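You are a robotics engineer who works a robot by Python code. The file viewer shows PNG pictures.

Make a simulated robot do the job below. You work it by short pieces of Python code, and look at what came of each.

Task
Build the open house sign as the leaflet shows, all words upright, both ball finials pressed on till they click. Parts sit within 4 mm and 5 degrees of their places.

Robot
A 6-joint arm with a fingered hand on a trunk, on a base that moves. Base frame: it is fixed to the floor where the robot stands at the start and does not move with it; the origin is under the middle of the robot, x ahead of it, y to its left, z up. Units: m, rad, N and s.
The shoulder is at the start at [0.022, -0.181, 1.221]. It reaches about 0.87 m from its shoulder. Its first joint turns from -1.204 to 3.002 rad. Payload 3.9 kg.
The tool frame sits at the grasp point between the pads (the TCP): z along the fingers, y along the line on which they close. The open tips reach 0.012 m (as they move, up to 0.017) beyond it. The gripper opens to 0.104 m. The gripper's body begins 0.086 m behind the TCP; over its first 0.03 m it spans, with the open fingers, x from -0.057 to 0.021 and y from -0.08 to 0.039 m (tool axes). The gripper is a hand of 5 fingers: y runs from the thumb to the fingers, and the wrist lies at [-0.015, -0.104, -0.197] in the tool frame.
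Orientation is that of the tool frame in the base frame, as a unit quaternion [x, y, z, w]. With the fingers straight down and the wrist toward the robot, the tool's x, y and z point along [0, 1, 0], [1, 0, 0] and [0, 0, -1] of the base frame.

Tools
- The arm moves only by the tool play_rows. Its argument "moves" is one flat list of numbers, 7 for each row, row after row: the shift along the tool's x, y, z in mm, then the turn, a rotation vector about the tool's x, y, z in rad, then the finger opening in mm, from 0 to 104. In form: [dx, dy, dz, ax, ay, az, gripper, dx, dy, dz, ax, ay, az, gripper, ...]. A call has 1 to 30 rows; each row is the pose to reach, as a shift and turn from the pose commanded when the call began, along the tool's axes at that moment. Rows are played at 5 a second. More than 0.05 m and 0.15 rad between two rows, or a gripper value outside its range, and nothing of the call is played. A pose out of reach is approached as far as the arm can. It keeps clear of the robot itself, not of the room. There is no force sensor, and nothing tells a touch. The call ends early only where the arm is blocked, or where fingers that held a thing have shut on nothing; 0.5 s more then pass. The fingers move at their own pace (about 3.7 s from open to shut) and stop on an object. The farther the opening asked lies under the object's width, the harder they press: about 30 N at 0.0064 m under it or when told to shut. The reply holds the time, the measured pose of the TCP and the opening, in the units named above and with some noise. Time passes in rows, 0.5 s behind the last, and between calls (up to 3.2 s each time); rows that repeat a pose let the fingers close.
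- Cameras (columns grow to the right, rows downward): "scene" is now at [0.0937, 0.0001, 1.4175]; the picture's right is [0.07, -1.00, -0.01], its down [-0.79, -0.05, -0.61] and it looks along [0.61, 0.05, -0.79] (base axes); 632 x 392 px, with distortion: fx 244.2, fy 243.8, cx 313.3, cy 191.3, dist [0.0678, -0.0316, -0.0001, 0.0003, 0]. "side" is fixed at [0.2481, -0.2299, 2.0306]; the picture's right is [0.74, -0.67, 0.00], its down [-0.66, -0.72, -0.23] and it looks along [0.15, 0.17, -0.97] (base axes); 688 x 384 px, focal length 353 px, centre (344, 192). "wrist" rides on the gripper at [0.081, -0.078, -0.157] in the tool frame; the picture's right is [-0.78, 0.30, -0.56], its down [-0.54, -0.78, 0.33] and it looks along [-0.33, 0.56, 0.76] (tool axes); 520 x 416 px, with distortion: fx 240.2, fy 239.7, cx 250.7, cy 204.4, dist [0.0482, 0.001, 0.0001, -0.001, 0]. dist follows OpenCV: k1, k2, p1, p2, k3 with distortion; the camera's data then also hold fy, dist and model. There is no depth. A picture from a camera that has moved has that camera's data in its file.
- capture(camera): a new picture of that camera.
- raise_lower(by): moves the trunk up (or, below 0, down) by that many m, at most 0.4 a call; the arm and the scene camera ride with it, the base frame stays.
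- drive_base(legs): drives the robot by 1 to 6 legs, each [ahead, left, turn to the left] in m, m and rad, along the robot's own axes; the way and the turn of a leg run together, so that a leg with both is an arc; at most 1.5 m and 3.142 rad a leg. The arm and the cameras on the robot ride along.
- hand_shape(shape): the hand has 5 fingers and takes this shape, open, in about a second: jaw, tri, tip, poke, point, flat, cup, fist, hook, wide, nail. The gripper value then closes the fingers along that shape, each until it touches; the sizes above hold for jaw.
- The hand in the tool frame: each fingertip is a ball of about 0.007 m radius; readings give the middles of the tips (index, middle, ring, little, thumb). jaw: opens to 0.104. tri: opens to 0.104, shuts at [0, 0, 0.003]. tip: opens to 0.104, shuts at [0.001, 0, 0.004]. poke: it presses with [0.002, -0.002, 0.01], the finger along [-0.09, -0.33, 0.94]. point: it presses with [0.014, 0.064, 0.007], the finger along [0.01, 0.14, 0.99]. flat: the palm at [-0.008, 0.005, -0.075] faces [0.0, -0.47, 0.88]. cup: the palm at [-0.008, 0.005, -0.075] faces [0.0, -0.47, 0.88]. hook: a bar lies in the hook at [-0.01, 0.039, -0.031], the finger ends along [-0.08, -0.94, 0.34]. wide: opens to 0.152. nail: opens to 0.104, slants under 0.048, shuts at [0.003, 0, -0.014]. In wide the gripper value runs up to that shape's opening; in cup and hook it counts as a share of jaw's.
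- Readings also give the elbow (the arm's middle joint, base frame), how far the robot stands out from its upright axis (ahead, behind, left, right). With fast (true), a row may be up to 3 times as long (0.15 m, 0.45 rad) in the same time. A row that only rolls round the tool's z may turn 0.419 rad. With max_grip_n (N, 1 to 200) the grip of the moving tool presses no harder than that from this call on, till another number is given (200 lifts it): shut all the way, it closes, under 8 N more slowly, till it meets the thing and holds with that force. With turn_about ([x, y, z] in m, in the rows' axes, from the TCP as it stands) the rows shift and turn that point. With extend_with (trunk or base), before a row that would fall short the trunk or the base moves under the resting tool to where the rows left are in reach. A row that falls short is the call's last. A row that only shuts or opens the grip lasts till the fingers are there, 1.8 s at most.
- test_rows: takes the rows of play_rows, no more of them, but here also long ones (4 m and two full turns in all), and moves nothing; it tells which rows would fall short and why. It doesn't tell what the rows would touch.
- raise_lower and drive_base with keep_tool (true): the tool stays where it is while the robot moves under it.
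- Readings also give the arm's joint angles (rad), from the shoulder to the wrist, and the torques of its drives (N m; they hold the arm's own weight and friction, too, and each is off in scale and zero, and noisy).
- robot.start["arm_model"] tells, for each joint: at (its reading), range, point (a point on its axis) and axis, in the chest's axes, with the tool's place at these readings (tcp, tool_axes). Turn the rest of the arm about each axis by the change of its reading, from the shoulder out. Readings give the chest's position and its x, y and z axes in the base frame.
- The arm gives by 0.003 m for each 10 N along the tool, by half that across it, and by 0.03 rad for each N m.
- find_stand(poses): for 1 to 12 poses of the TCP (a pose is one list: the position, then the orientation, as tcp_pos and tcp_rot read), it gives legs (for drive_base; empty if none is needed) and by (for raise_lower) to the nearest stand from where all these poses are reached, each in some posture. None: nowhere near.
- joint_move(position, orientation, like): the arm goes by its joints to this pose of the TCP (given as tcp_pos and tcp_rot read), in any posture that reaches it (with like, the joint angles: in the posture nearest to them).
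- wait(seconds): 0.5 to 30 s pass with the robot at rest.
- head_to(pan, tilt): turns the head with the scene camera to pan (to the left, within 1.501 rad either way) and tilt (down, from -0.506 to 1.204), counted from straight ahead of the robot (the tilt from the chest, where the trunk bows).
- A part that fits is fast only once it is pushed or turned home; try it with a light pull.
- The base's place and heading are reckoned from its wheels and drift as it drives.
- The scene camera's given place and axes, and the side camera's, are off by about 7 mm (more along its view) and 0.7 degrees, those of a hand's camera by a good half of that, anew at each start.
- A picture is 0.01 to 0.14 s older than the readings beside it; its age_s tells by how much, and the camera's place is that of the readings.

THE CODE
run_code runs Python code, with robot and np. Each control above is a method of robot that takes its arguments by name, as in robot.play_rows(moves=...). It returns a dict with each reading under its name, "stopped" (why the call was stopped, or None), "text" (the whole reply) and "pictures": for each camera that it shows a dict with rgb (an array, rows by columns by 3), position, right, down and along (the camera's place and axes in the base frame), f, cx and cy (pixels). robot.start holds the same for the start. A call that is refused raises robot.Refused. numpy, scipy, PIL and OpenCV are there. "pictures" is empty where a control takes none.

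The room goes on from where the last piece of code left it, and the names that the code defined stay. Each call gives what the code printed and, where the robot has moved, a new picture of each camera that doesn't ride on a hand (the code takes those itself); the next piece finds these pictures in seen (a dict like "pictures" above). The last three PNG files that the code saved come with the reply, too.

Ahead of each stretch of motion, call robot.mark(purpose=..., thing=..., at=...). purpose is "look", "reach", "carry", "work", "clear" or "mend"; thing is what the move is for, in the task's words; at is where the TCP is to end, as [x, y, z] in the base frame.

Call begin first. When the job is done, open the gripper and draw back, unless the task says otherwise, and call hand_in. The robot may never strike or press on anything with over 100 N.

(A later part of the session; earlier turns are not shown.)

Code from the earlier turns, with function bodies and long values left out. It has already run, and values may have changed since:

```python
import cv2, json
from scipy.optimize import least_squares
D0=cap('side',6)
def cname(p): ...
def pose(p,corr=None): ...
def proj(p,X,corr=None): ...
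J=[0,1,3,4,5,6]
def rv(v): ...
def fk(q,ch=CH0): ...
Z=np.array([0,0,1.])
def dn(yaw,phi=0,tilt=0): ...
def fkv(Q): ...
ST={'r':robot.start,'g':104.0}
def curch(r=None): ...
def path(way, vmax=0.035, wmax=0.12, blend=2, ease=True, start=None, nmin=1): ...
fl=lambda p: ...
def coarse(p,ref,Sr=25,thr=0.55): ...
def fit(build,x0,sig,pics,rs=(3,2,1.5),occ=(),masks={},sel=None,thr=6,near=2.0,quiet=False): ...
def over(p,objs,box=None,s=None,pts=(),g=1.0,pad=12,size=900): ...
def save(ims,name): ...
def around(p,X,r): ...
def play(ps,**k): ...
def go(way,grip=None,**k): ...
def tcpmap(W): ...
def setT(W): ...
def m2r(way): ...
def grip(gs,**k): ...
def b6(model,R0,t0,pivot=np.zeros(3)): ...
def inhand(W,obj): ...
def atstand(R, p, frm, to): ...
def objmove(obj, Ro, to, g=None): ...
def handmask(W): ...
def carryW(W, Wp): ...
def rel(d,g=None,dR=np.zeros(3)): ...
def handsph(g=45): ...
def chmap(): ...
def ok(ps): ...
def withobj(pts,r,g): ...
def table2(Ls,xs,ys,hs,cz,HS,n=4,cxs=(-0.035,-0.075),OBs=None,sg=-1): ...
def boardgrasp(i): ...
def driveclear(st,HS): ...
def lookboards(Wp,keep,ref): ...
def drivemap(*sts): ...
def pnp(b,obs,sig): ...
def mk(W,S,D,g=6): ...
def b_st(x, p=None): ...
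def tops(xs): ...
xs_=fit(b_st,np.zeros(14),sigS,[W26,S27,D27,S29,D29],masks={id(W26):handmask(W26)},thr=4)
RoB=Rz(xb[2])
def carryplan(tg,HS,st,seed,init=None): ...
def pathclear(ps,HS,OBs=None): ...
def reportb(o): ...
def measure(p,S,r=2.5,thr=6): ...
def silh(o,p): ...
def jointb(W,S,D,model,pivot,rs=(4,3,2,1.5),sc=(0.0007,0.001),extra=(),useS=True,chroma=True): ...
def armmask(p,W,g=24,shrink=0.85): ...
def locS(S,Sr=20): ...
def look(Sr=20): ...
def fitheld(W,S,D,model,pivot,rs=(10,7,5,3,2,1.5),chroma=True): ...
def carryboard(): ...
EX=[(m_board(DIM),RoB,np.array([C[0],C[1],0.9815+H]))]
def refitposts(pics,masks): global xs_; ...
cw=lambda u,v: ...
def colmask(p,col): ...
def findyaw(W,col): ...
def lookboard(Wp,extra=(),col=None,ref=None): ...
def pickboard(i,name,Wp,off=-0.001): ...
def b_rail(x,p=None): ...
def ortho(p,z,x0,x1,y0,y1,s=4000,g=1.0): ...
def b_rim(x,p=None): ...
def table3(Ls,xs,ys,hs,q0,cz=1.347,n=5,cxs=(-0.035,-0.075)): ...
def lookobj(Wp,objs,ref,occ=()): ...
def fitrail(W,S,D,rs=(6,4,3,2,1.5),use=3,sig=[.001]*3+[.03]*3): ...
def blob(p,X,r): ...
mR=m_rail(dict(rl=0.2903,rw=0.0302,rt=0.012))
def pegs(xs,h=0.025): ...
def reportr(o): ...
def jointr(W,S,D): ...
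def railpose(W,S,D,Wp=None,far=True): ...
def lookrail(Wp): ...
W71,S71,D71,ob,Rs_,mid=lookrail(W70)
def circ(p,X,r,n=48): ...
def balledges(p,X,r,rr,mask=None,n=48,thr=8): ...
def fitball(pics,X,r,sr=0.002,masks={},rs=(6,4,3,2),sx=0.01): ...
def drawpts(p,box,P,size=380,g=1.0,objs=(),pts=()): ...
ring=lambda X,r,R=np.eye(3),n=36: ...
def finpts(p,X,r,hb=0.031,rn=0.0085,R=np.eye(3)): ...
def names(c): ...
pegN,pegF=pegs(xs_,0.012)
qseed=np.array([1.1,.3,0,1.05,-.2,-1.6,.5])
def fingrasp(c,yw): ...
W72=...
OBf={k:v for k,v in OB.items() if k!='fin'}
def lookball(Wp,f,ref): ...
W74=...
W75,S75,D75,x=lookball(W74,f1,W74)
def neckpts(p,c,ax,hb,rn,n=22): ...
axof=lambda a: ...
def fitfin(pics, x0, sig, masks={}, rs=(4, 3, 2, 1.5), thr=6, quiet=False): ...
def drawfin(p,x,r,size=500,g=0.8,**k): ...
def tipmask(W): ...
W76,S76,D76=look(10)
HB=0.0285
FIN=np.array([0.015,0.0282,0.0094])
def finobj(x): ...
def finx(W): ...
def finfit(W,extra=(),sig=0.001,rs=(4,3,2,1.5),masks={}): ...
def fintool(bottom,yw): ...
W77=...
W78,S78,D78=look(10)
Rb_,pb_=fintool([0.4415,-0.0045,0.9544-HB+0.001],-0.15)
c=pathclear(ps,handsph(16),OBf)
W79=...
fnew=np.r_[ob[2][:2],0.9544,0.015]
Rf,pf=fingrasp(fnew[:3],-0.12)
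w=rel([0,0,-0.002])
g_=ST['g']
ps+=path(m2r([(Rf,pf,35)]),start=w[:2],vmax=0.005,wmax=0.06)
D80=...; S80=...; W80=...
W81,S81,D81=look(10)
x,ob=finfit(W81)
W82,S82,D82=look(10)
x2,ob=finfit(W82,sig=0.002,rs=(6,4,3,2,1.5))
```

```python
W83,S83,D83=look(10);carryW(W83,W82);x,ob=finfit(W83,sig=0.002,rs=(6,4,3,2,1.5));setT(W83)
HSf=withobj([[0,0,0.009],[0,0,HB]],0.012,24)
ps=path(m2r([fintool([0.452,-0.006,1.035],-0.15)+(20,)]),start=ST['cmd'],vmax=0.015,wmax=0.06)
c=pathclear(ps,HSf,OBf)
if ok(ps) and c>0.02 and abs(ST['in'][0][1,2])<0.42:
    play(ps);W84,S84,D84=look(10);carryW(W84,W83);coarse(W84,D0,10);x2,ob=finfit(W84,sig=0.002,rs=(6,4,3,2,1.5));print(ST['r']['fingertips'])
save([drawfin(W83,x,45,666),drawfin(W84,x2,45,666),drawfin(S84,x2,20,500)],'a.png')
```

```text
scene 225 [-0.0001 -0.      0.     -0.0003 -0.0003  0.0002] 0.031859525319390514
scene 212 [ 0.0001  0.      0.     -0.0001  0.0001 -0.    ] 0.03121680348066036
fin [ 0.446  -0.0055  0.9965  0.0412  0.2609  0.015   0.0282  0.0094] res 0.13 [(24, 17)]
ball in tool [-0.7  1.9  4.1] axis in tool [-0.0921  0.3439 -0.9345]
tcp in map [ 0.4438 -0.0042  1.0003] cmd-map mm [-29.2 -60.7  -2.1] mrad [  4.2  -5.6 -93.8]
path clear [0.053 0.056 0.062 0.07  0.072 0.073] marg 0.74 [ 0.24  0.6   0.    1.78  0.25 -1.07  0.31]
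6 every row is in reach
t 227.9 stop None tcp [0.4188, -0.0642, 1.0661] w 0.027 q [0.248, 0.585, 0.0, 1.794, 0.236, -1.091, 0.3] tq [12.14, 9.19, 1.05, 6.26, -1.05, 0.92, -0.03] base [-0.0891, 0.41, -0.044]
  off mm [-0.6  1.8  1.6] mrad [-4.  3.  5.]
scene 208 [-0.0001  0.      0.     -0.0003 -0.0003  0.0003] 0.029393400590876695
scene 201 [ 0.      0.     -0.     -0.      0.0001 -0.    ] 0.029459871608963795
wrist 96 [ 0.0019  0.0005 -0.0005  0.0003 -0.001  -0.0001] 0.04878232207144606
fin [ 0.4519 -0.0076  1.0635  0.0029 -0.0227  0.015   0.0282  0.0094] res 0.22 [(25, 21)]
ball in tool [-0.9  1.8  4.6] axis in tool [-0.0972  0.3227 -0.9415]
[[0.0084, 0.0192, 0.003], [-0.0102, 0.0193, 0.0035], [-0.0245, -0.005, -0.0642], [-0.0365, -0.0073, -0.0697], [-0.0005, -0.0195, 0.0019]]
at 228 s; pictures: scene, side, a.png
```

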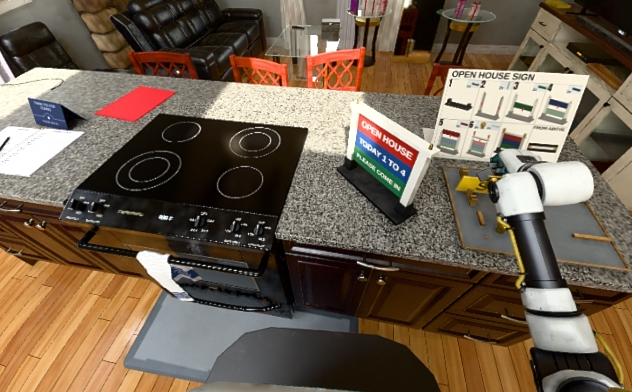

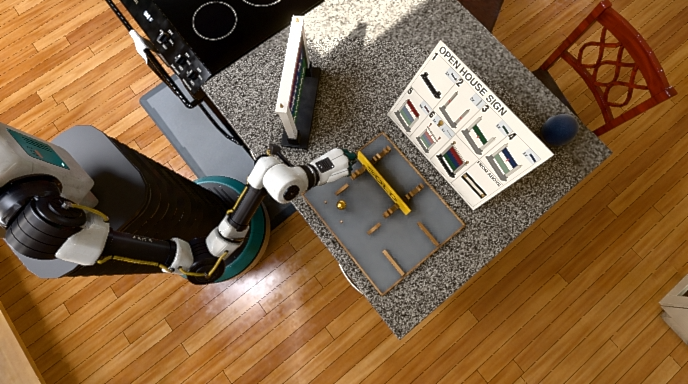

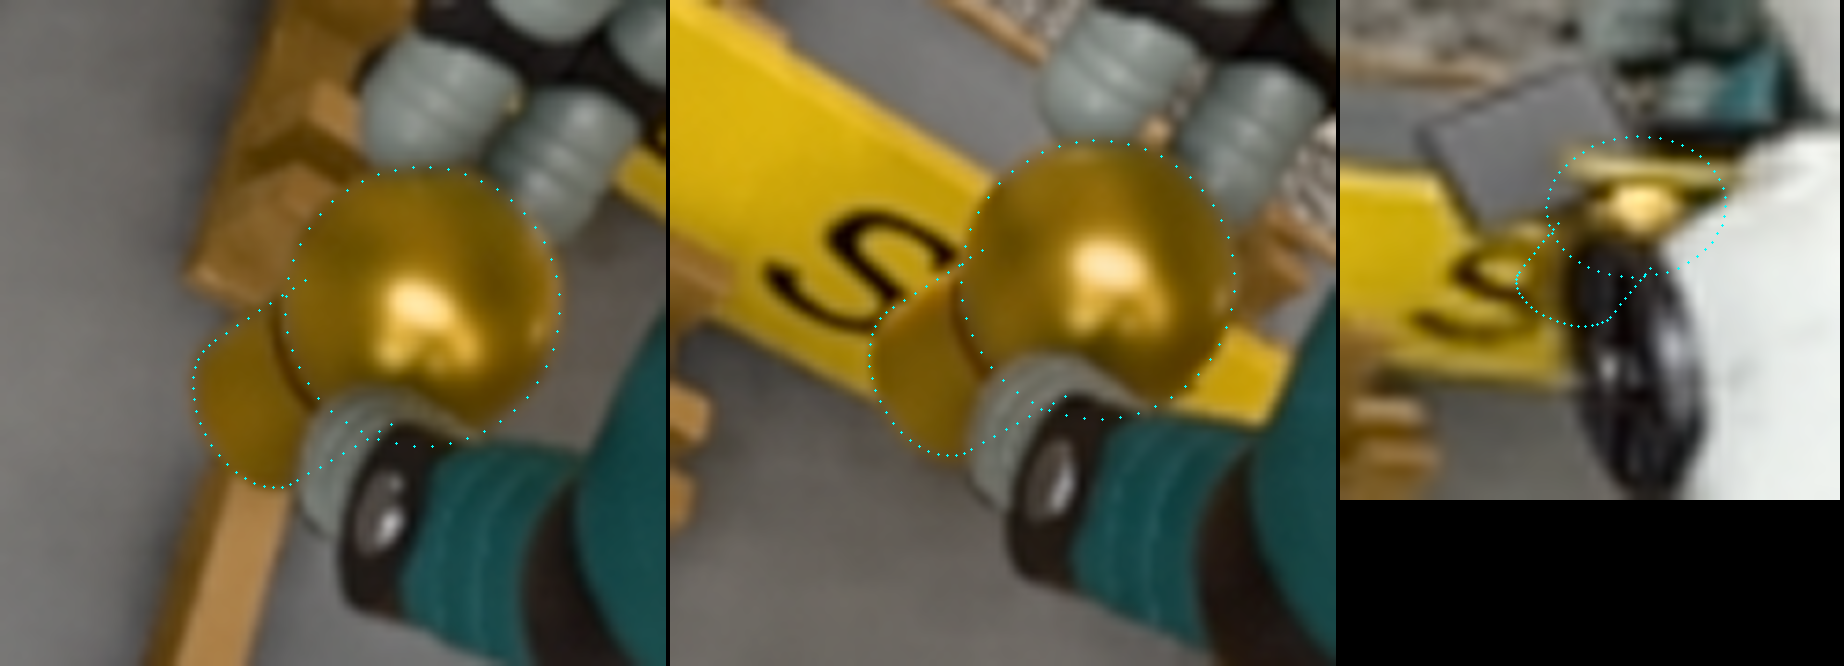

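```python
for yw in (-0.3,-0.55,-0.8):
    table3([fintool(pegF+[0,0,z],yw) for z in (0.046,0.015,-0.008)],np.arange(-0.2,-0.025,0.02),np.arange(0.55,0.9,0.03),[0,0.05],qseed,n=3)
```

```text
0.54 [-0.04  0.82  0.05] m0.59 s0.103| m0.54 s0.093| [ 0.97  0.46  0.    1.37  0.1  -1.41  0.11]
  0.51 [-0.04  0.85  0.05] m0.64 s0.097| m0.59 s0.084| [ 0.99  0.51  0.    1.31  0.16 -1.37  0.08]
  0.49 [-0.06  0.82  0.05] m0.57 s0.100| m0.51 s0.081| [ 1.03  0.42  0.    1.26  0.07 -1.35  0.08]
  0.49 [-0.04  0.85  0.05] m0.56 s0.100| m0.51 s0.082| [ 1.03  0.41  0.    1.24 -0.15 -1.39  0.27]
  0.46 [-0.04  0.82  0.05] m0.50 s0.106| m0.46 s0.089| [ 1.01  0.35  0.    1.29 -0.2  -1.43  0.29]
  0.43 [-0.04  0.85  0.  ] m0.49 s0.099| m0.43 s0.076| [ 1.07  0.34  0.    1.17 -0.19 -1.35  0.25]
  0.39 [-0.04  0.82  0.05] m0.42 s0.099| m0.39 s0.075| [ 1.08  0.27  0.    1.13 -0.47 -1.45  0.49]
  0.34 [-0.04  0.79  0.05] m0.36 s0.103| m0.34 s0.080| [ 1.07  0.21  0.    1.17 -0.53 -1.48  0.51]
  0.33 [-0.04  0.85  0.05] m0.48 s0.093| m0.33 s0.067| [ 1.09  0.33  0.    1.09 -0.43 -1.41  0.48]
at 228 s; pictures: none, as the robot has not moved
```

```python
stPF=(-0.045,0.82,0.05);cha,sta=chmap();setT(W84);YF=-0.45
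Rt,pt=atstand(*fintool(pegF+[0,0,0.014+0.032],YF),stPF,sta)
ps=path(m2r([fintool([0.49,-0.03,1.13],-0.25)+(20,),(Rt,pt,20)]),start=ST['cmd'],vmax=0.026,wmax=0.1,blend=3)
c=pathclear(ps,HSf,OBf)
SG=lambda:b_st(xs_)+EX+[(mR,RoB,(pegN+pegF)/2)]
def finfit(W,extra=(),sig=0.001,rs=(4,3,2,1.5),masks={}):
    x=fitfin([W]+list(extra),finx(W),[sig]*3+[.1]*2+[1e-4,1e-5,1e-4],{id(W):tipmask(W),**masks},rs=rs);R,t=tcpmap(W);o=finobj(x);inhand(W,o)
    print('ball in tool',(R.T@(x[:3]-t)*1000).round(1),'axis in tool',ST['in'][0][:,2],'px',proj(W,x[:3])[0].round(1));return x,o
if ok(ps) and c>0.025:
    play(ps);W85,S85,D85=look(10);carryW(W85,W84);coarse(W85,D0,10);x,ob=finfit(W85);save([drawfin(W85,x,45,600)],'b.png')
    if driveclear(stPF,HSf)>0.02 and ST['r']['grip_width']>0.022:
        drivemap(stPF);W86,S86,D86=look(22);print(chmap()[1]);coarse(W86,D0,12);x,ob=finfit(W86);print((ob[2]-pegF)*1000)
        save([over(W86,SG(),(0,0,520,416),s=2,pts=[pegF,pegF+[0,0,0.014]]),drawfin(W86,x,45,600)],'a.png');save([drawfin(S86,x,25,600),drawfin(D86,x,25,600)],'b.png')
```

```text
tcp in map [ 0.4489 -0.0059  1.0672] cmd-map mm [-29.4 -60.1  -2.6] mrad [  3.4  -2.8 -93.5]
path clear [0.071 0.069 0.072 0.081 0.092 0.104 0.118 0.128 0.125 0.119 0.117] marg 0.64 [ 1.06  0.34  0.    1.17 -0.15 -1.34  0.21]
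11 every row is in reach
t 231.3 stop None tcp [0.526, -0.1033, 1.258] w 0.0216 q [1.052, 0.328, 0.0, 1.199, -0.161, -1.356, 0.199] tq [20.62, 2.62, 1.01, 5.9, -1.07, 1.04, -0.03] base [-0.0891, 0.41, -0.044]
  off mm [0.5 4.3 1.2] mrad [-9.  4.  8.]
scene 227 [-0.0001 -0.     -0.     -0.0002 -0.0002  0.0003] 0.031223531726567444
scene 217 [ 0.  0. -0. -0.  0. -0.] 0.03085608161768505
wrist 24 [-0.0012  0.      0.0009 -0.0022  0.0008 -0.0009] 0.024983968440569757
fin [ 0.5604 -0.0379  1.254  -0.0585  0.0431  0.015   0.0282  0.0094] res 0.21 [(28, 22)]
ball in tool [-0.8  1.2  4.9] axis in tool [-0.027   0.3333 -0.9424] px [249.4 250.2]
drive clear [0.113 0.099 0.088 0.083 0.082 0.087 0.096 0.11  0.103 0.091 0.079 0.066 0.055 0.041 0.033 0.033]
at 231 s; pictures: scene, side, b.png
```

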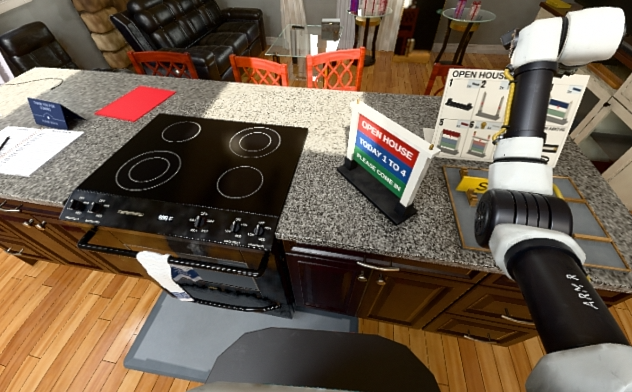

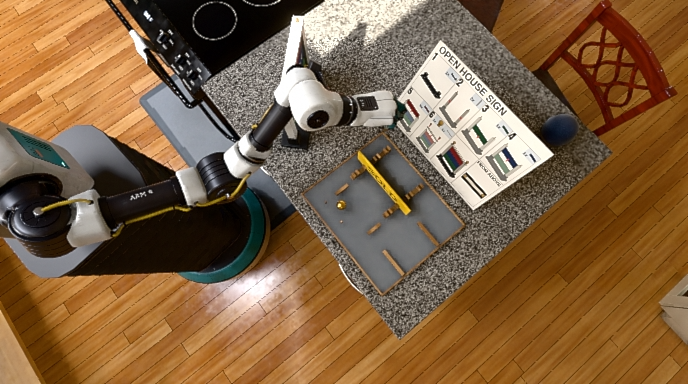

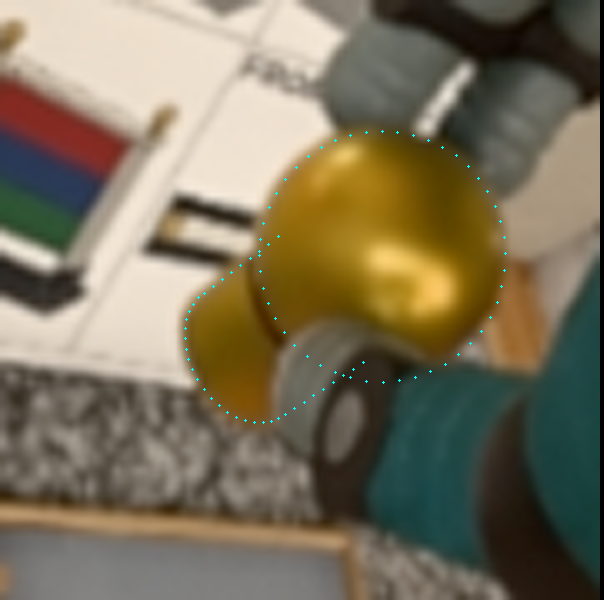

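```python
print(ST['r']['fingertips'])
drivemap(stPF);W86,S86,D86=look(22);print(chmap()[1]);coarse(W86,D0,12);x,ob=finfit(W86);print((ob[2]-pegF)*1000,ST['r']['fingertips'])
save([over(W86,SG(),(0,0,520,416),s=2,pts=[pegF,pegF+[0,0,0.014]]),drawfin(W86,x,45,600)],'a.png');save([drawfin(S86,x,25,600),over(D86,[],(250,0,330,70),s=8)],'b.png')
```

```text
[[0.0092, 0.0168, 0.0043], [-0.009, 0.0188, 0.0039], [-0.0255, -0.0043, -0.0652], [-0.0378, -0.0055, -0.0711], [0.0002, -0.0182, 0.0032]]
t 234.5 stop None tcp [0.6107, 0.2801, 1.2581] w 0.0216 q [1.101, 0.328, 0.0, 1.03, -0.164, -1.248, 0.211] tq [20.61, 3.29, 1.05, 6.85, -0.94, 0.87, -0.05] base [-0.0026, 0.8059, -0.057]
chest [-0.0774, 0.7984, 1.35]
scene 183 [ 0.0024  0.0084 -0.0003  0.0001 -0.0052 -0.006 ] 0.039191316162003886
scene 185 [ 0.0001  0.0005  0.0002 -0.0005  0.0004 -0.0003] 0.04049445642536398
[-0.0457  0.8319  0.041 ]
wrist 168 [-0.0012 -0.0021  0.0006 -0.0003 -0.0001 -0.0007] 0.0622278267075842
fin [ 0.6175  0.3643  1.2528 -0.0281  0.0559  0.0149  0.0282  0.0094] res 0.12 [(31, 22)]
ball in tool [-0.5  1.7  5.7] axis in tool [-0.042   0.3584 -0.9326] px [248.7 249.7]
[-0.7058  1.3093 43.3239] [[0.0086, 0.0185, 0.0041], [-0.009, 0.0188, 0.0039], [-0.0255, -0.0043, -0.0652], [-0.0378, -0.0055, -0.0711], [0.0002, -0.0182, 0.0032]]
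at 234 s; pictures: scene, side, a.png, b.png
```

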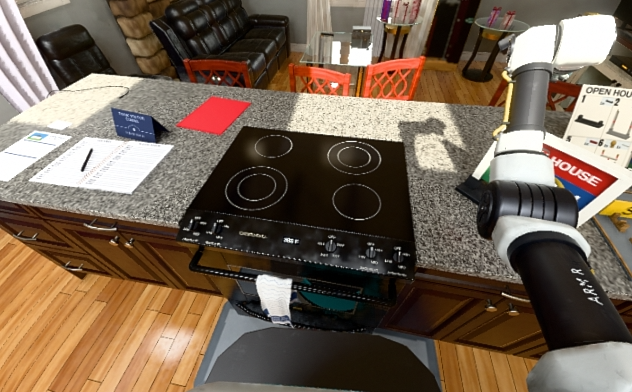

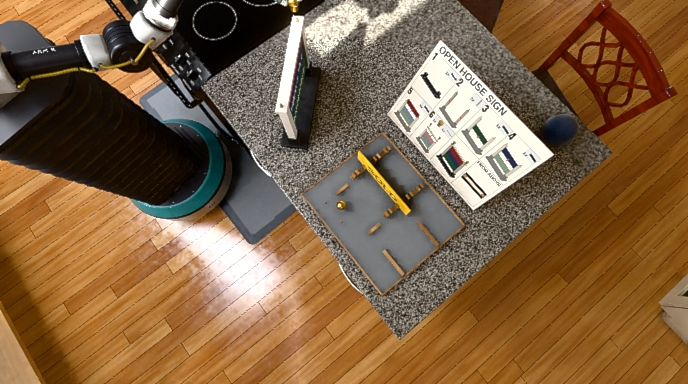

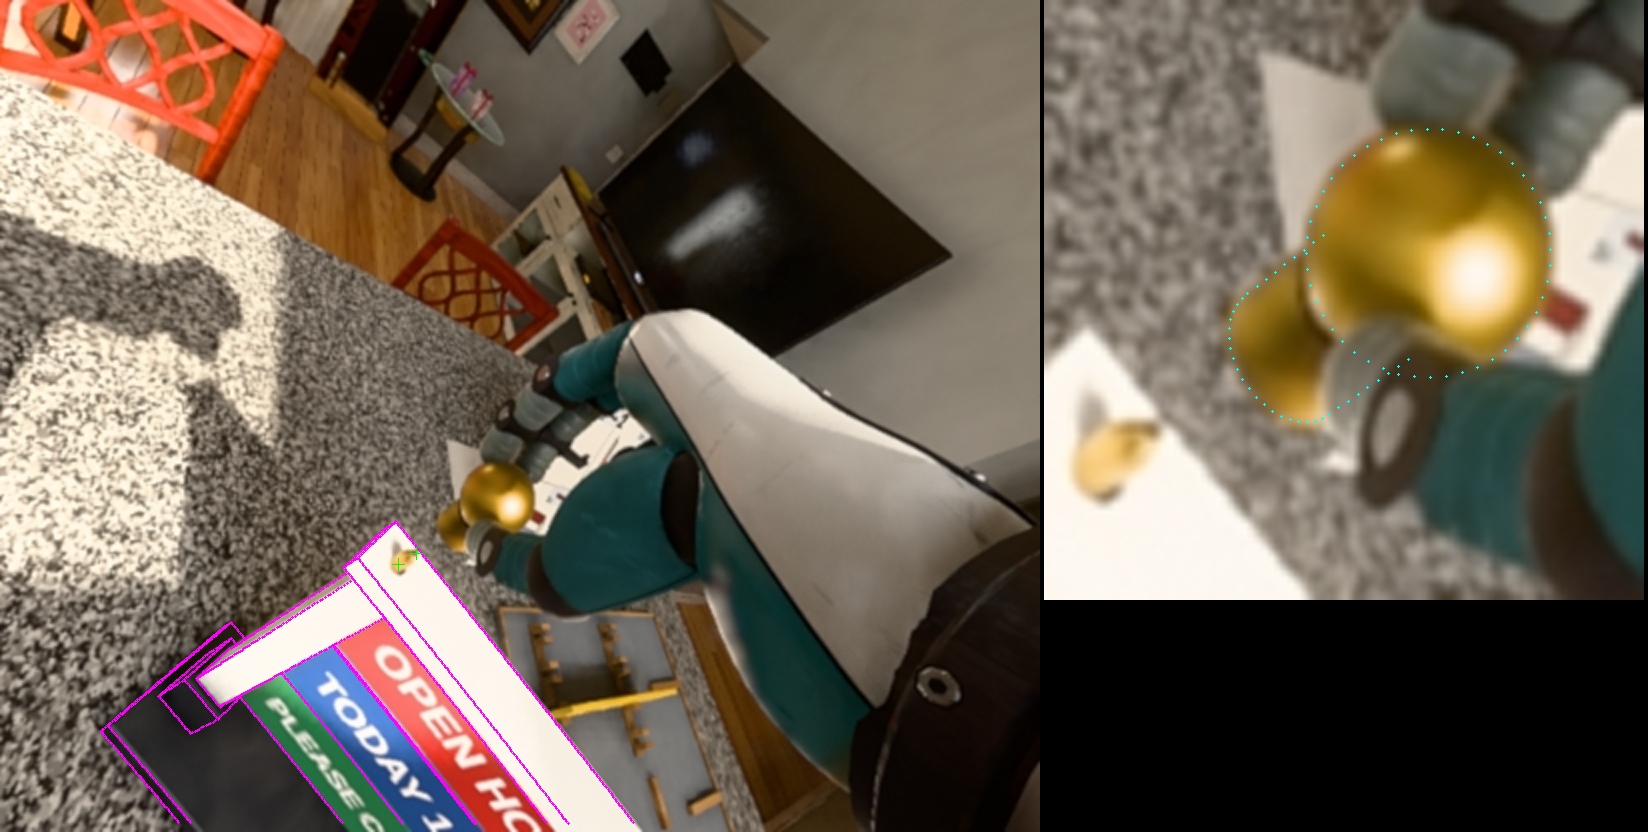

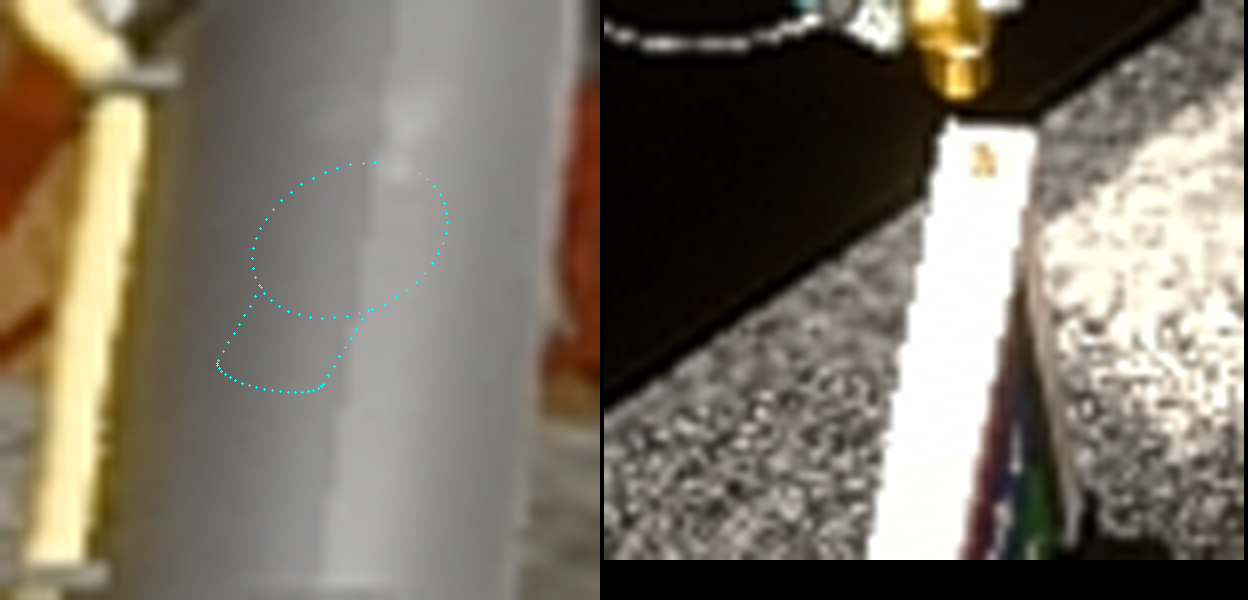

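```python
br=b6(mR,RoB,(pegN+pegF)/2)
xrl=fit(br,np.zeros(6),[.001]*3+[.003]*3,[W72,S75,S80,D75,D80],masks={id(W72):handmask(W72)},occ=b_st(xs_)+EX);print((xrl*1000).round(2));RAIL=br(xrl)[0]
def pegpts(p,b,r=0.0039):
    cam=pose(p)[1];v=cam-b;v[2]=0;v/=np.linalg.norm(v);w=np.cross(Z,v)
    return np.vstack([ring(b,r,n=24),ring(b+[0,0,0.014],0.0017,n=10)]+[b+s*r*w+[0,0,h] for s in (-1,1) for h in np.arange(0.001,0.009,0.001)])
def goldc(p,b,r):
    # middle of the peg's gold patch, as seen and as modelled
    u=proj(p,b+[0,0,0.006])[0];a=p['rgb'].astype(float);g=(a[...,0]-a[...,2])/(a[...,0]+10);yy,xx=np.mgrid[:g.shape[0],:g.shape[1]]+0.5;m=np.hypot(xx-u[0],yy-u[1])<r
    d=np.clip((g[m]-0.17)/0.15,0,1);seen_=np.array([(xx[m]*d).sum(),(yy[m]*d).sum()])/d.sum()
    hull=cv2.convexHull(proj(p,np.vstack([ring(b,.0039),ring(b+[0,0,.009],.0039),ring(b+[0,0,.014],.0017)])).astype(np.float32));M=cv2.moments(hull)
    return seen_-[M['m10']/M['m00'],M['m01']/M['m00']]
for nm,b,L in (('F',pegF,((W72,12),(W71,16),(W86,11),(D80,4),(D86,4))),('N',pegN,((W72,11),(S80,7),(D80,4),(D86,4)))):
    print(nm,[goldc(p,b,r).round(2) for p,r in L])
save([drawpts(p,around(p,pegF,r),pegpts(p,pegF),objs=[RAIL]) for p,r in ((W72,30),(W71,40),(W86,25),(S80,12),(D80,12))],'a.png')
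save([drawpts(p,around(p,pegN,r),pegpts(p,pegN),objs=[RAIL]) for p,r in ((W72,30),(S80,12),(D80,12))]+[drawpts(D86,(280,0,312,32),np.vstack([pegpts(D86,pegF),circ(D86,x[:3],x[5]),neckpts(D86,x[:3],axof(x[3:5]),x[6],x[7])[0]]),size=600)],'b.png')
```

```text
wrist 248 res 0.13; scene 93 res 0.13; scene 92 res 0.13; side 45 res 0.13; side 45 res 0.13; sd [0.13 0.09 0.12 2.27 1.95 0.78]
[-0.4  -0.44  0.26 -1.89 -5.67  7.62]
F [array([-0.39,  0.86]), array([-1.73,  1.87]), array([-1.32,  0.09]), array([0.11, 0.38]), array([0.09, 0.33])]
N [array([-0.52, -0.98]), array([ 0.07, -0.19]), array([0.63, 0.47]), array([0.63, 0.45])]
at 234 s; pictures: a.png, b.png
```

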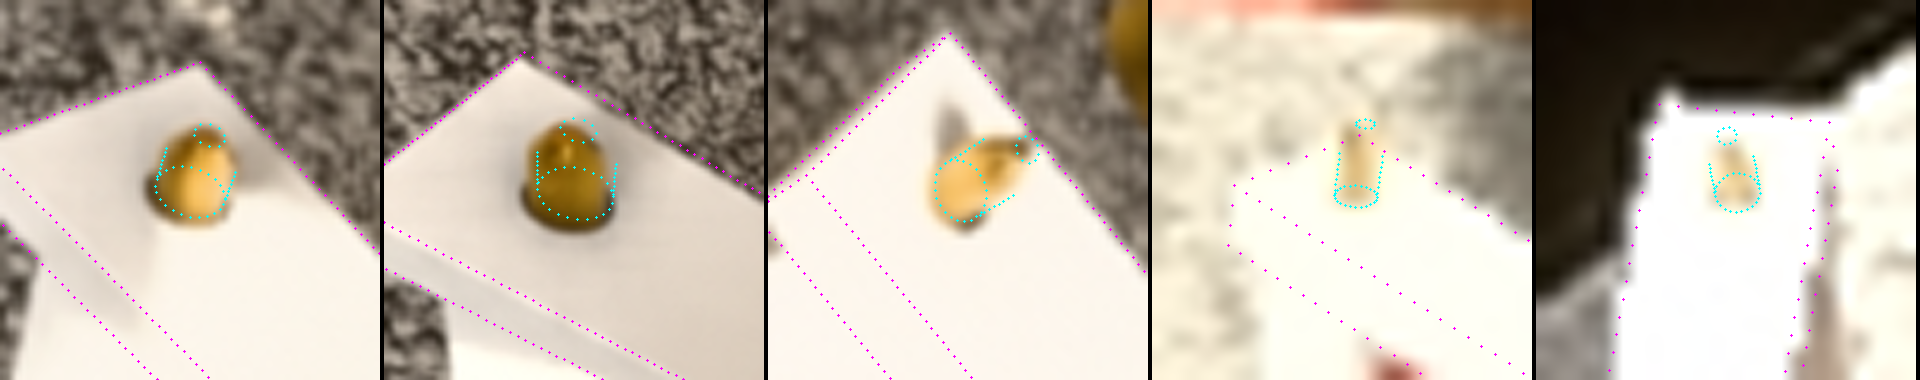

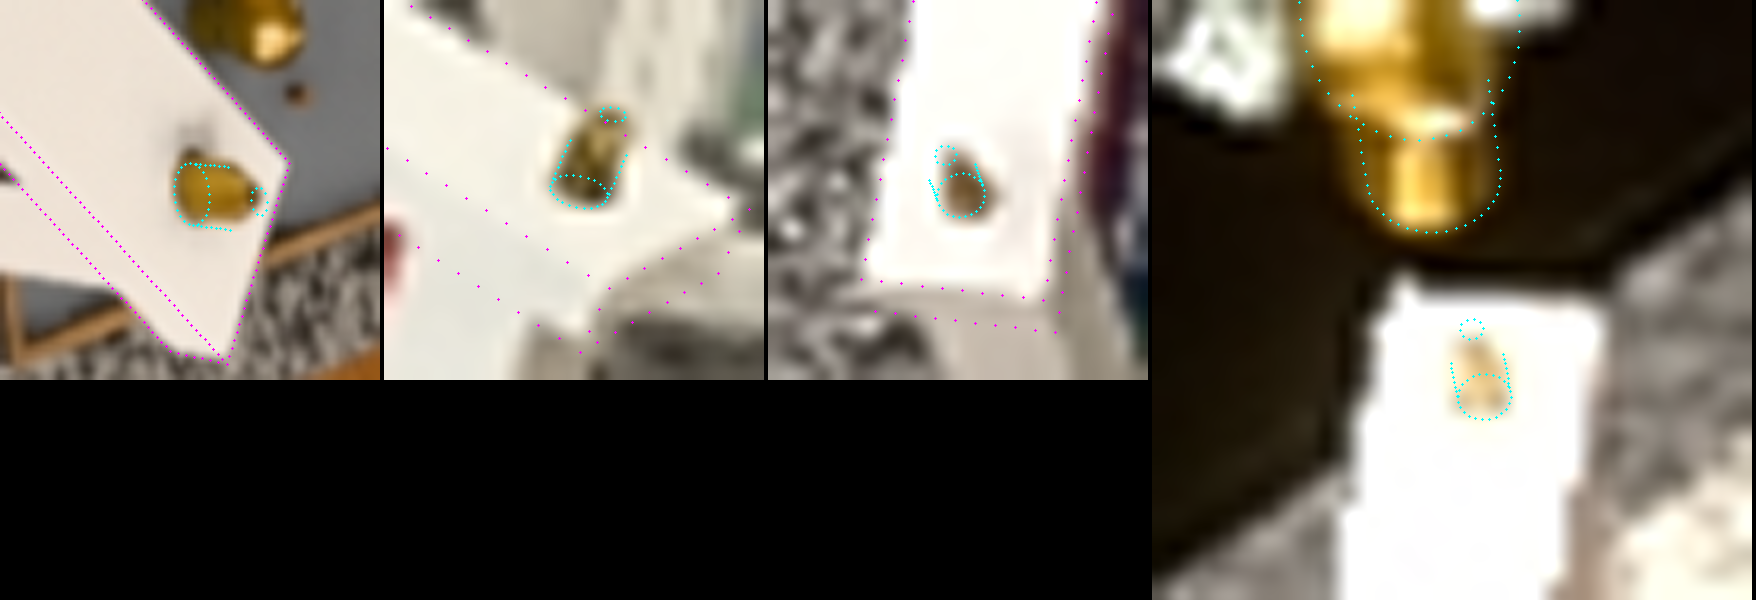

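```python
def fitpeg(b,L):
    seen_=[goldc(p,b,r)+proj(p,b)[0] for p,r in L]
    s=least_squares(lambda d:np.r_[d/[.002,.002,.0005],np.concatenate([(proj(p,b+d)[0]-u)/(0.5 if cname(p)=='wrist' else 0.3) for (p,r),u in zip(L,seen_)])],np.zeros(3),x_scale=.001);print('peg shift',(s.x*1000).round(2),s.fun.round(1));return b+s.x
pgF=fitpeg(pegF,((W72,12),(W86,11),(W86,11),(D86,4)));pgN=fitpeg(pegN,((W72,11),(S80,7),(D80,4)))
def upright(ob): a=ob[1][:,2];return rv(np.cross(a,Z))@ob[1]
def lookfin(Wp,ref,pg):
    W,S,D=look(10);carryW(W,Wp);coarse(W,ref,8);coarse(W,ref,5);x,ob=finfit(W,sig=0.0007)
    print('bottom - peg foot mm',((ob[2]-pg)*1000).round(2),'ball',((x[:3]-pg)*1000).round(2),'tcp',((tcpmap(W)[1]-pg)*1000).round(1),[ST['r']['fingertips'][i] for i in (0,1,4)])
    P=lambda p:np.vstack([pegpts(p,pg),circ(p,x[:3],x[5]),neckpts(p,x[:3],axof(x[3:5]),x[6],x[7])[0]]);c=pg+[0,0,0.018]
    save([drawpts(W,around(W,c,50),P(W),size=650,objs=[RAIL]),over(W,[],around(W,c,50),size=650),drawpts(D,around(D,c,17),P(D),size=450)],'a.png');return W,S,D,x,ob
go([objmove(ob,upright(ob),pgF+[0,0,0.028]),objmove(ob,upright(ob),pgF+[0,0,0.0175])],vmax=0.007,wmax=0.03)
W87,S87,D87,x,ob=lookfin(W86,W86,pgF)
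```

```text
peg shift [ 0.03  0.39 -0.83] [ 0.   0.2 -1.7 -0.7 -0.9  0.9  0.4  0.9  0.4 -0.5 -0.7]
peg shift [ 0.72 -0.6  -0.43] [ 0.4 -0.3 -0.9  0.9 -0.2  0.2  0.5 -0.8 -1.4]
t 236.7 stop None tcp [0.6077, 0.2795, 1.2316] w 0.0216 q [0.998, 0.353, 0.0, 1.114, -0.113, -1.199, 0.265] tq [20.13, 4.07, 1.11, 6.68, -1.01, 0.97, -0.07] base [-0.0026, 0.8058, -0.057]
  off mm [-1.7  1.1  0.2] mrad [2. 4. 8.]
scene 181 [-0.0003 -0.0011 -0.0004  0.0005 -0.0002  0.0001] 0.041778620945152056
scene 182 [-0.      0.0002  0.0002 -0.0002  0.0001 -0.0002] 0.049460057939938906
wrist 157 [ 0.0009  0.0009 -0.0021  0.0005 -0.0008  0.001 ] 0.025103957972433477
wrist 165 [ 0.      0.     -0.      0.      0.0001 -0.    ] 0.02607277235883032
fin [ 0.616   0.3631  1.2264 -0.0008  0.0162  0.0149  0.0282  0.0094] res 0.24 [(31, 20)]
ball in tool [-0.5  1.8  6. ] axis in tool [-0.0343  0.3693 -0.9287] px [248.6 249.6]
bottom - peg foot mm [-1.1   0.48 17.71] ball [-0.63  0.5  46.2 ] tcp [-3.7  2.9 51.1] [[0.0086, 0.0185, 0.0041], [-0.009, 0.0188, 0.0039], [0.0002, -0.0182, 0.0032]]
at 237 s; pictures: scene, side, a.png
```

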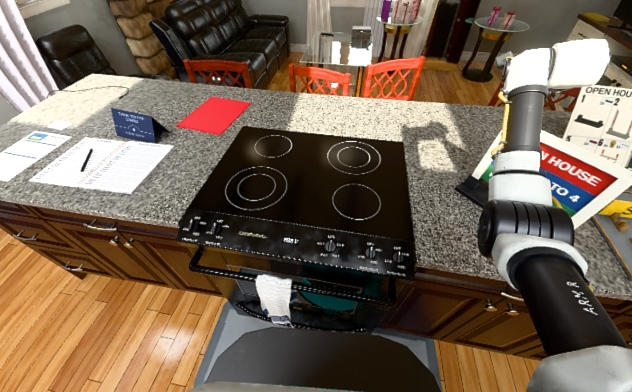

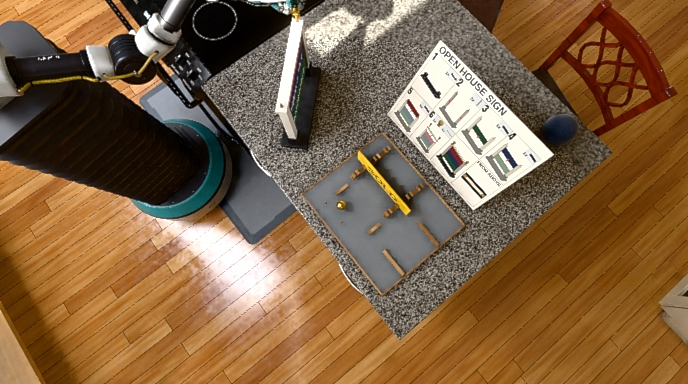

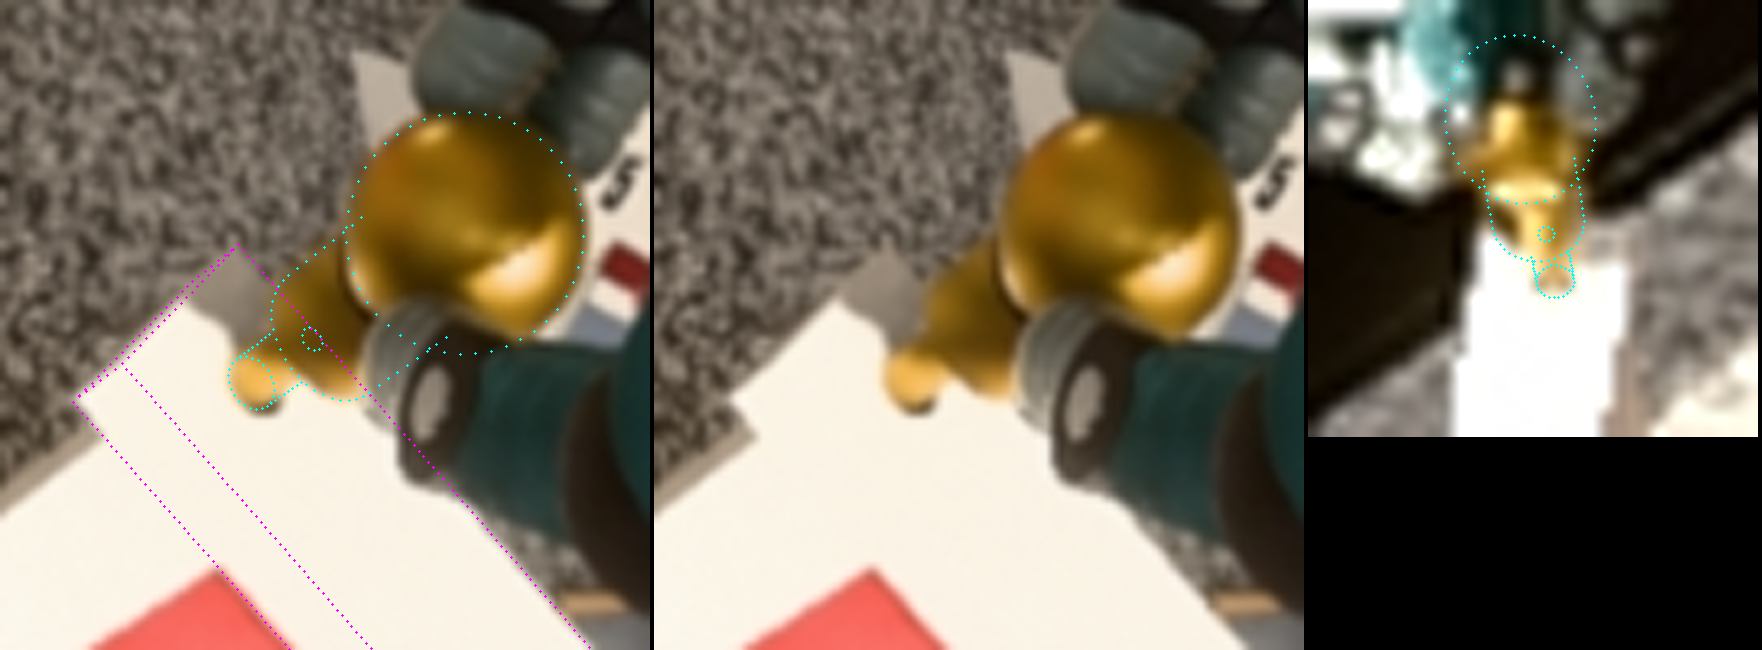

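```python
Q=ST['Q'];go([rel(Q@[0.0013,-0.0008,-0.002]),rel(Q@[0.0013,-0.0008,-0.012])],vmax=0.003,blend=0)
W88,S88,D88,x,ob=lookfin(W87,W86,pgF)
```

```text
t 238.0 stop None tcp [0.6095, 0.2779, 1.2198] w 0.0216 q [0.979, 0.349, 0.0, 1.105, -0.122, -1.173, 0.281] tq [20.09, 4.36, 0.95, 6.53, -0.96, 1.06, -0.05] base [-0.0026, 0.8058, -0.057]
  off mm [-1.1  0.5  0.4] mrad [-0.  1. -1.]
scene 180 [-0.0001 -0.0004 -0.0001  0.0005 -0.0003  0.0002] 0.043285539740537615
scene 187 [ 0.0001  0.0002 -0.0002 -0.0001  0.0003 -0.0002] 0.05100199443003817
wrist 167 [-0.0003 -0.0003  0.002  -0.0002 -0.0007  0.0003] 0.026289894924332202
wrist 167 [-0.      0.0001 -0.0002  0.0002  0.0003  0.0001] 0.025914686457923608
fin [0.6176 0.3624 1.2146 0.0036 0.0205 0.0149 0.0282 0.0094] res 0.17 [(31, 22)]
ball in tool [-0.7  1.9  6.3] axis in tool [-0.0375  0.3773 -0.9253] px [248.5 249.8]
bottom - peg foot mm [ 0.36 -0.1   5.96] ball [ 0.94 -0.21 34.45] tcp [-2.2  2.4 39.7] [[0.0086, 0.0185, 0.0041], [-0.009, 0.0188, 0.0039], [0.0002, -0.0182, 0.0032]]
at 238 s; pictures: scene, side, a.png
```

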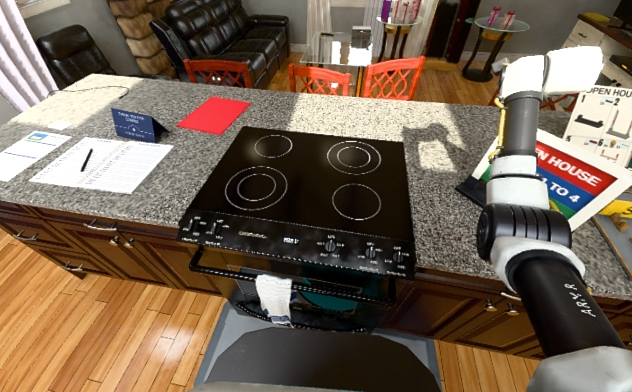

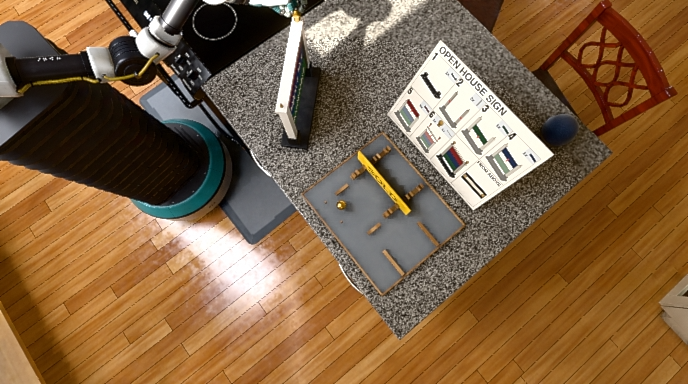

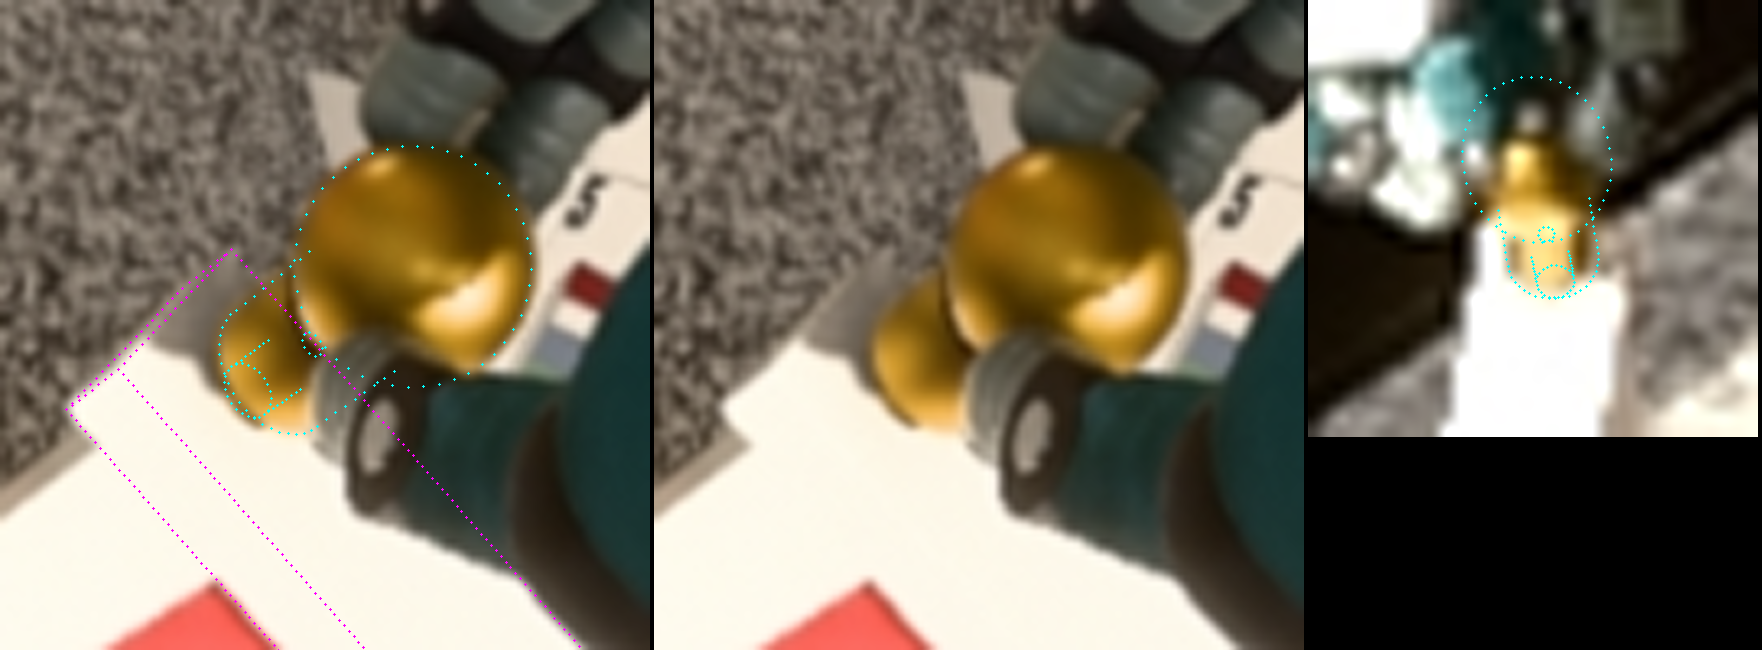

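```python
def force(r0,r1):
    R,p,pts,axs=fk(np.array(r1['joint angles']),curch(r1))[:4] if False else (None,)*4
    Rc_,tc_=curch(r1);R,p,pts,axs=fkv(np.array([r1['joint angles']]));Jv=np.cross(axs[0],p[0]-pts[0]);dt=(np.array(r1['joint torques'])-r0['joint torques'])[J]
    w=1/np.array([.6,.6,.4,.08,.08,.04]);F=np.linalg.lstsq(Jv*w[:,None],-dt*w,rcond=None)[0];print('force on hand N',(Rc_@F).round(1))
r_free=ST['r']
robot.mark(purpose='work',thing='first ball finial',at=fl(ST['cmd'][1]-[0,0,0.007]))
go([rel([0,0,-0.008])],vmax=0.0025,blend=0)
W89,S89,D89,x,ob=lookfin(W88,W86,pgF);force(r_free,ST['r'])
```

```text
t 239.2 stop None tcp [0.6088, 0.2783, 1.2139] w 0.0221 q [0.965, 0.351, 0.0, 1.108, -0.12, -1.161, 0.286] tq [18.07, 3.05, 0.99, 5.67, -0.84, 0.64, -0.05] base [-0.0026, 0.8058, -0.057]
  off mm [-1.8  0.9  2.5] mrad [-1. -2. -0.]
scene 178 [-0.0002 -0.0001  0.0006  0.0004 -0.0005  0.0004] 0.04119239687996412
scene 186 [ 0.0002  0.0002 -0.0004  0.      0.0004 -0.0003] 0.05000614535664738
wrist 167 [-0.0001  0.0007  0.0001 -0.0005 -0.0005 -0.0019] 0.026233732344635996
wrist 167 [ 0.      0.     -0.0001  0.      0.0001  0.0001] 0.026595502026566464
fin [ 0.6173  0.3621  1.2091 -0.0014  0.0084  0.0149  0.0282  0.0094] res 0.23 [(31, 22)]
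ball in tool [-0.7  2.3  6.2] axis in tool [-0.0381  0.3672 -0.9294] px [248.8 249.3]
bottom - peg foot mm [ 0.35 -0.53  0.47] ball [ 0.59 -0.49 28.97] tcp [-2.9  2.4 33.9] [[0.0086, 0.0185, 0.0041], [-0.009, 0.0188, 0.0039], [0.0002, -0.0182, 0.0032]]
force on hand N [ 0.6 -0.4  2. ]
at 239 s; pictures: scene, side, a.png
```

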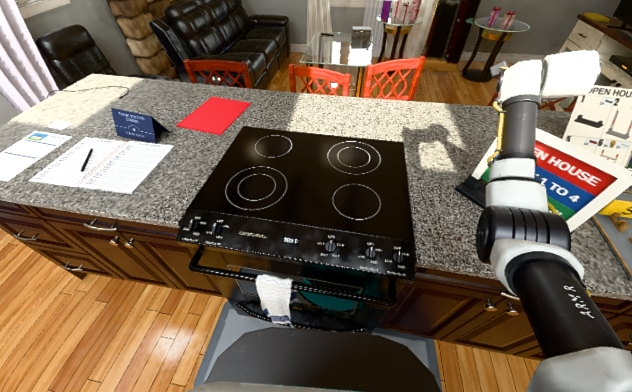

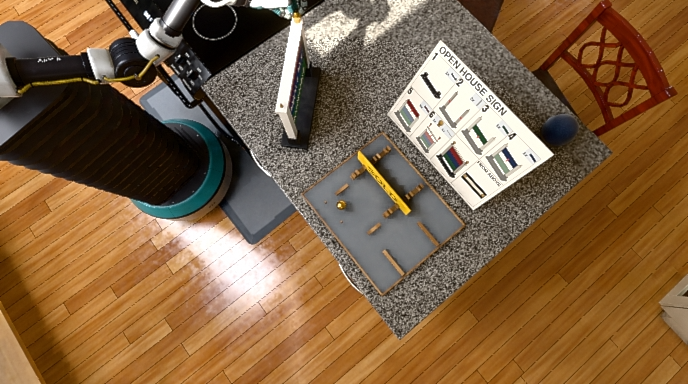

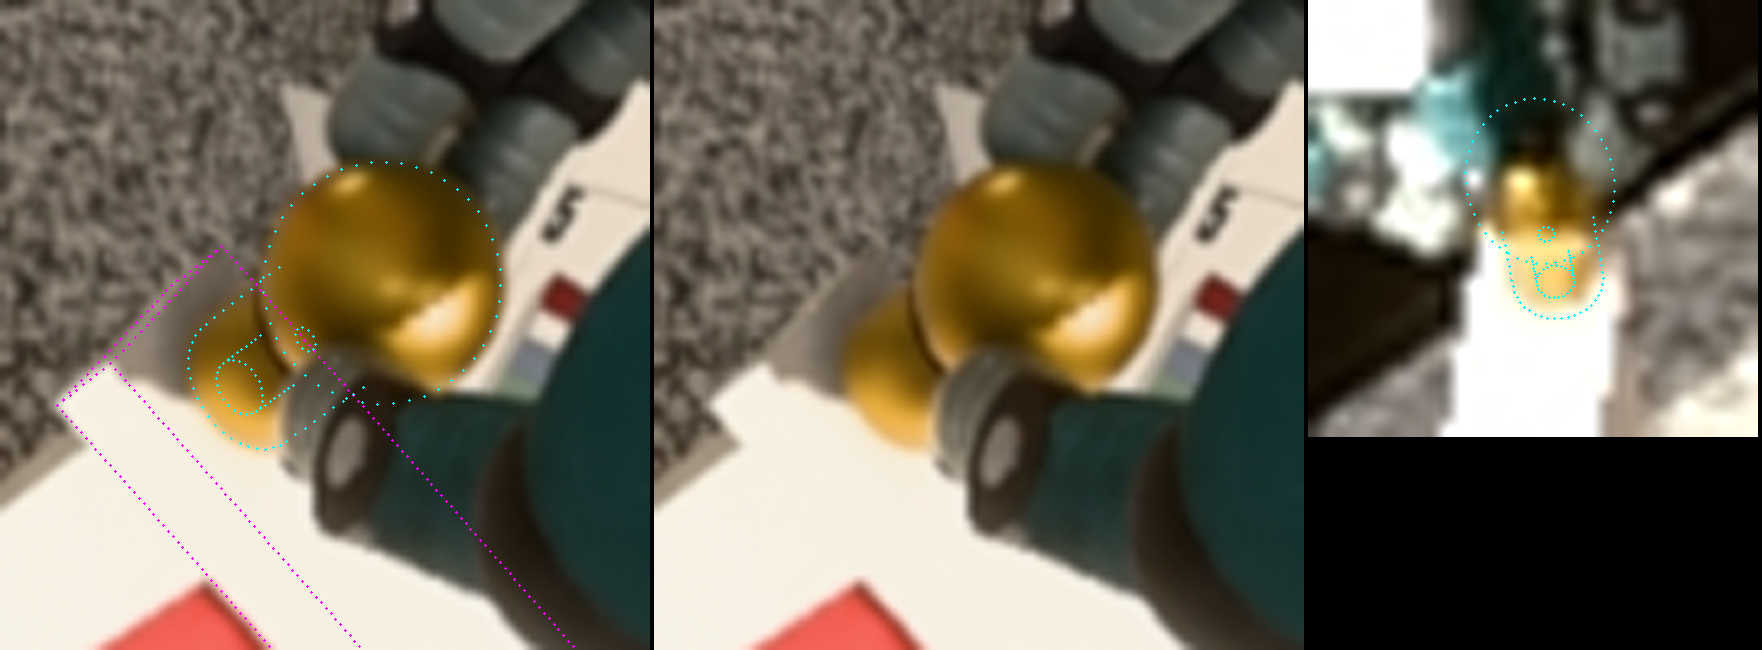

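```python
w0=rel([0,0,0],15);ps=[w0]+[rel([0,0,-d],15) for d in (0.002,0.004,0.006,0.008,0.010)]
play(ps,max_grip_n=18)
W90,S90,D90,x,ob=lookfin(W89,W86,pgF);force(r_free,ST['r'])
```

```text
t 240.6 stop None tcp [0.6096, 0.2775, 1.212] w 0.0221 q [0.953, 0.353, 0.0, 1.114, -0.122, -1.141, 0.291] tq [12.06, 2.49, 0.95, 1.73, 0.11, -0.93, -0.13] base [-0.0026, 0.8058, -0.057]
  off mm [-1.   0.1 10.6] mrad [ -9. -13.   2.]
scene 180 [-0.0002 -0.0006  0.0001  0.0007 -0.0008  0.0005] 0.043309422166998957
scene 185 [ 0.0001  0.0004 -0.     -0.0003  0.0004 -0.0003] 0.04833588551507262
wrist 167 [ 0.0002 -0.0003 -0.0009  0.0001  0.0013  0.0007] 0.032318250010533234
wrist 166 [-0.      0.     -0.0001  0.0001  0.0002  0.    ] 0.034781495753748004
fin [0.6175 0.3616 1.208  0.0056 0.0039 0.0149 0.0282 0.0094] res 0.18 [(30, 23)]
ball in tool [-1.3  2.9  5.9] axis in tool [-0.0452  0.3792 -0.9242] px [249.8 248.9]
bottom - peg foot mm [ 0.69 -0.89 -0.72] ball [ 0.8  -1.05 27.78] tcp [-2.9  2.6 32.1] [[0.0078, 0.0169, 0.0033], [-0.009, 0.0188, 0.0039], [-0.0001, -0.0164, 0.0029]]
force on hand N [ 0.8 -0.7 11.3]
at 241 s; pictures: scene, side, a.png
```

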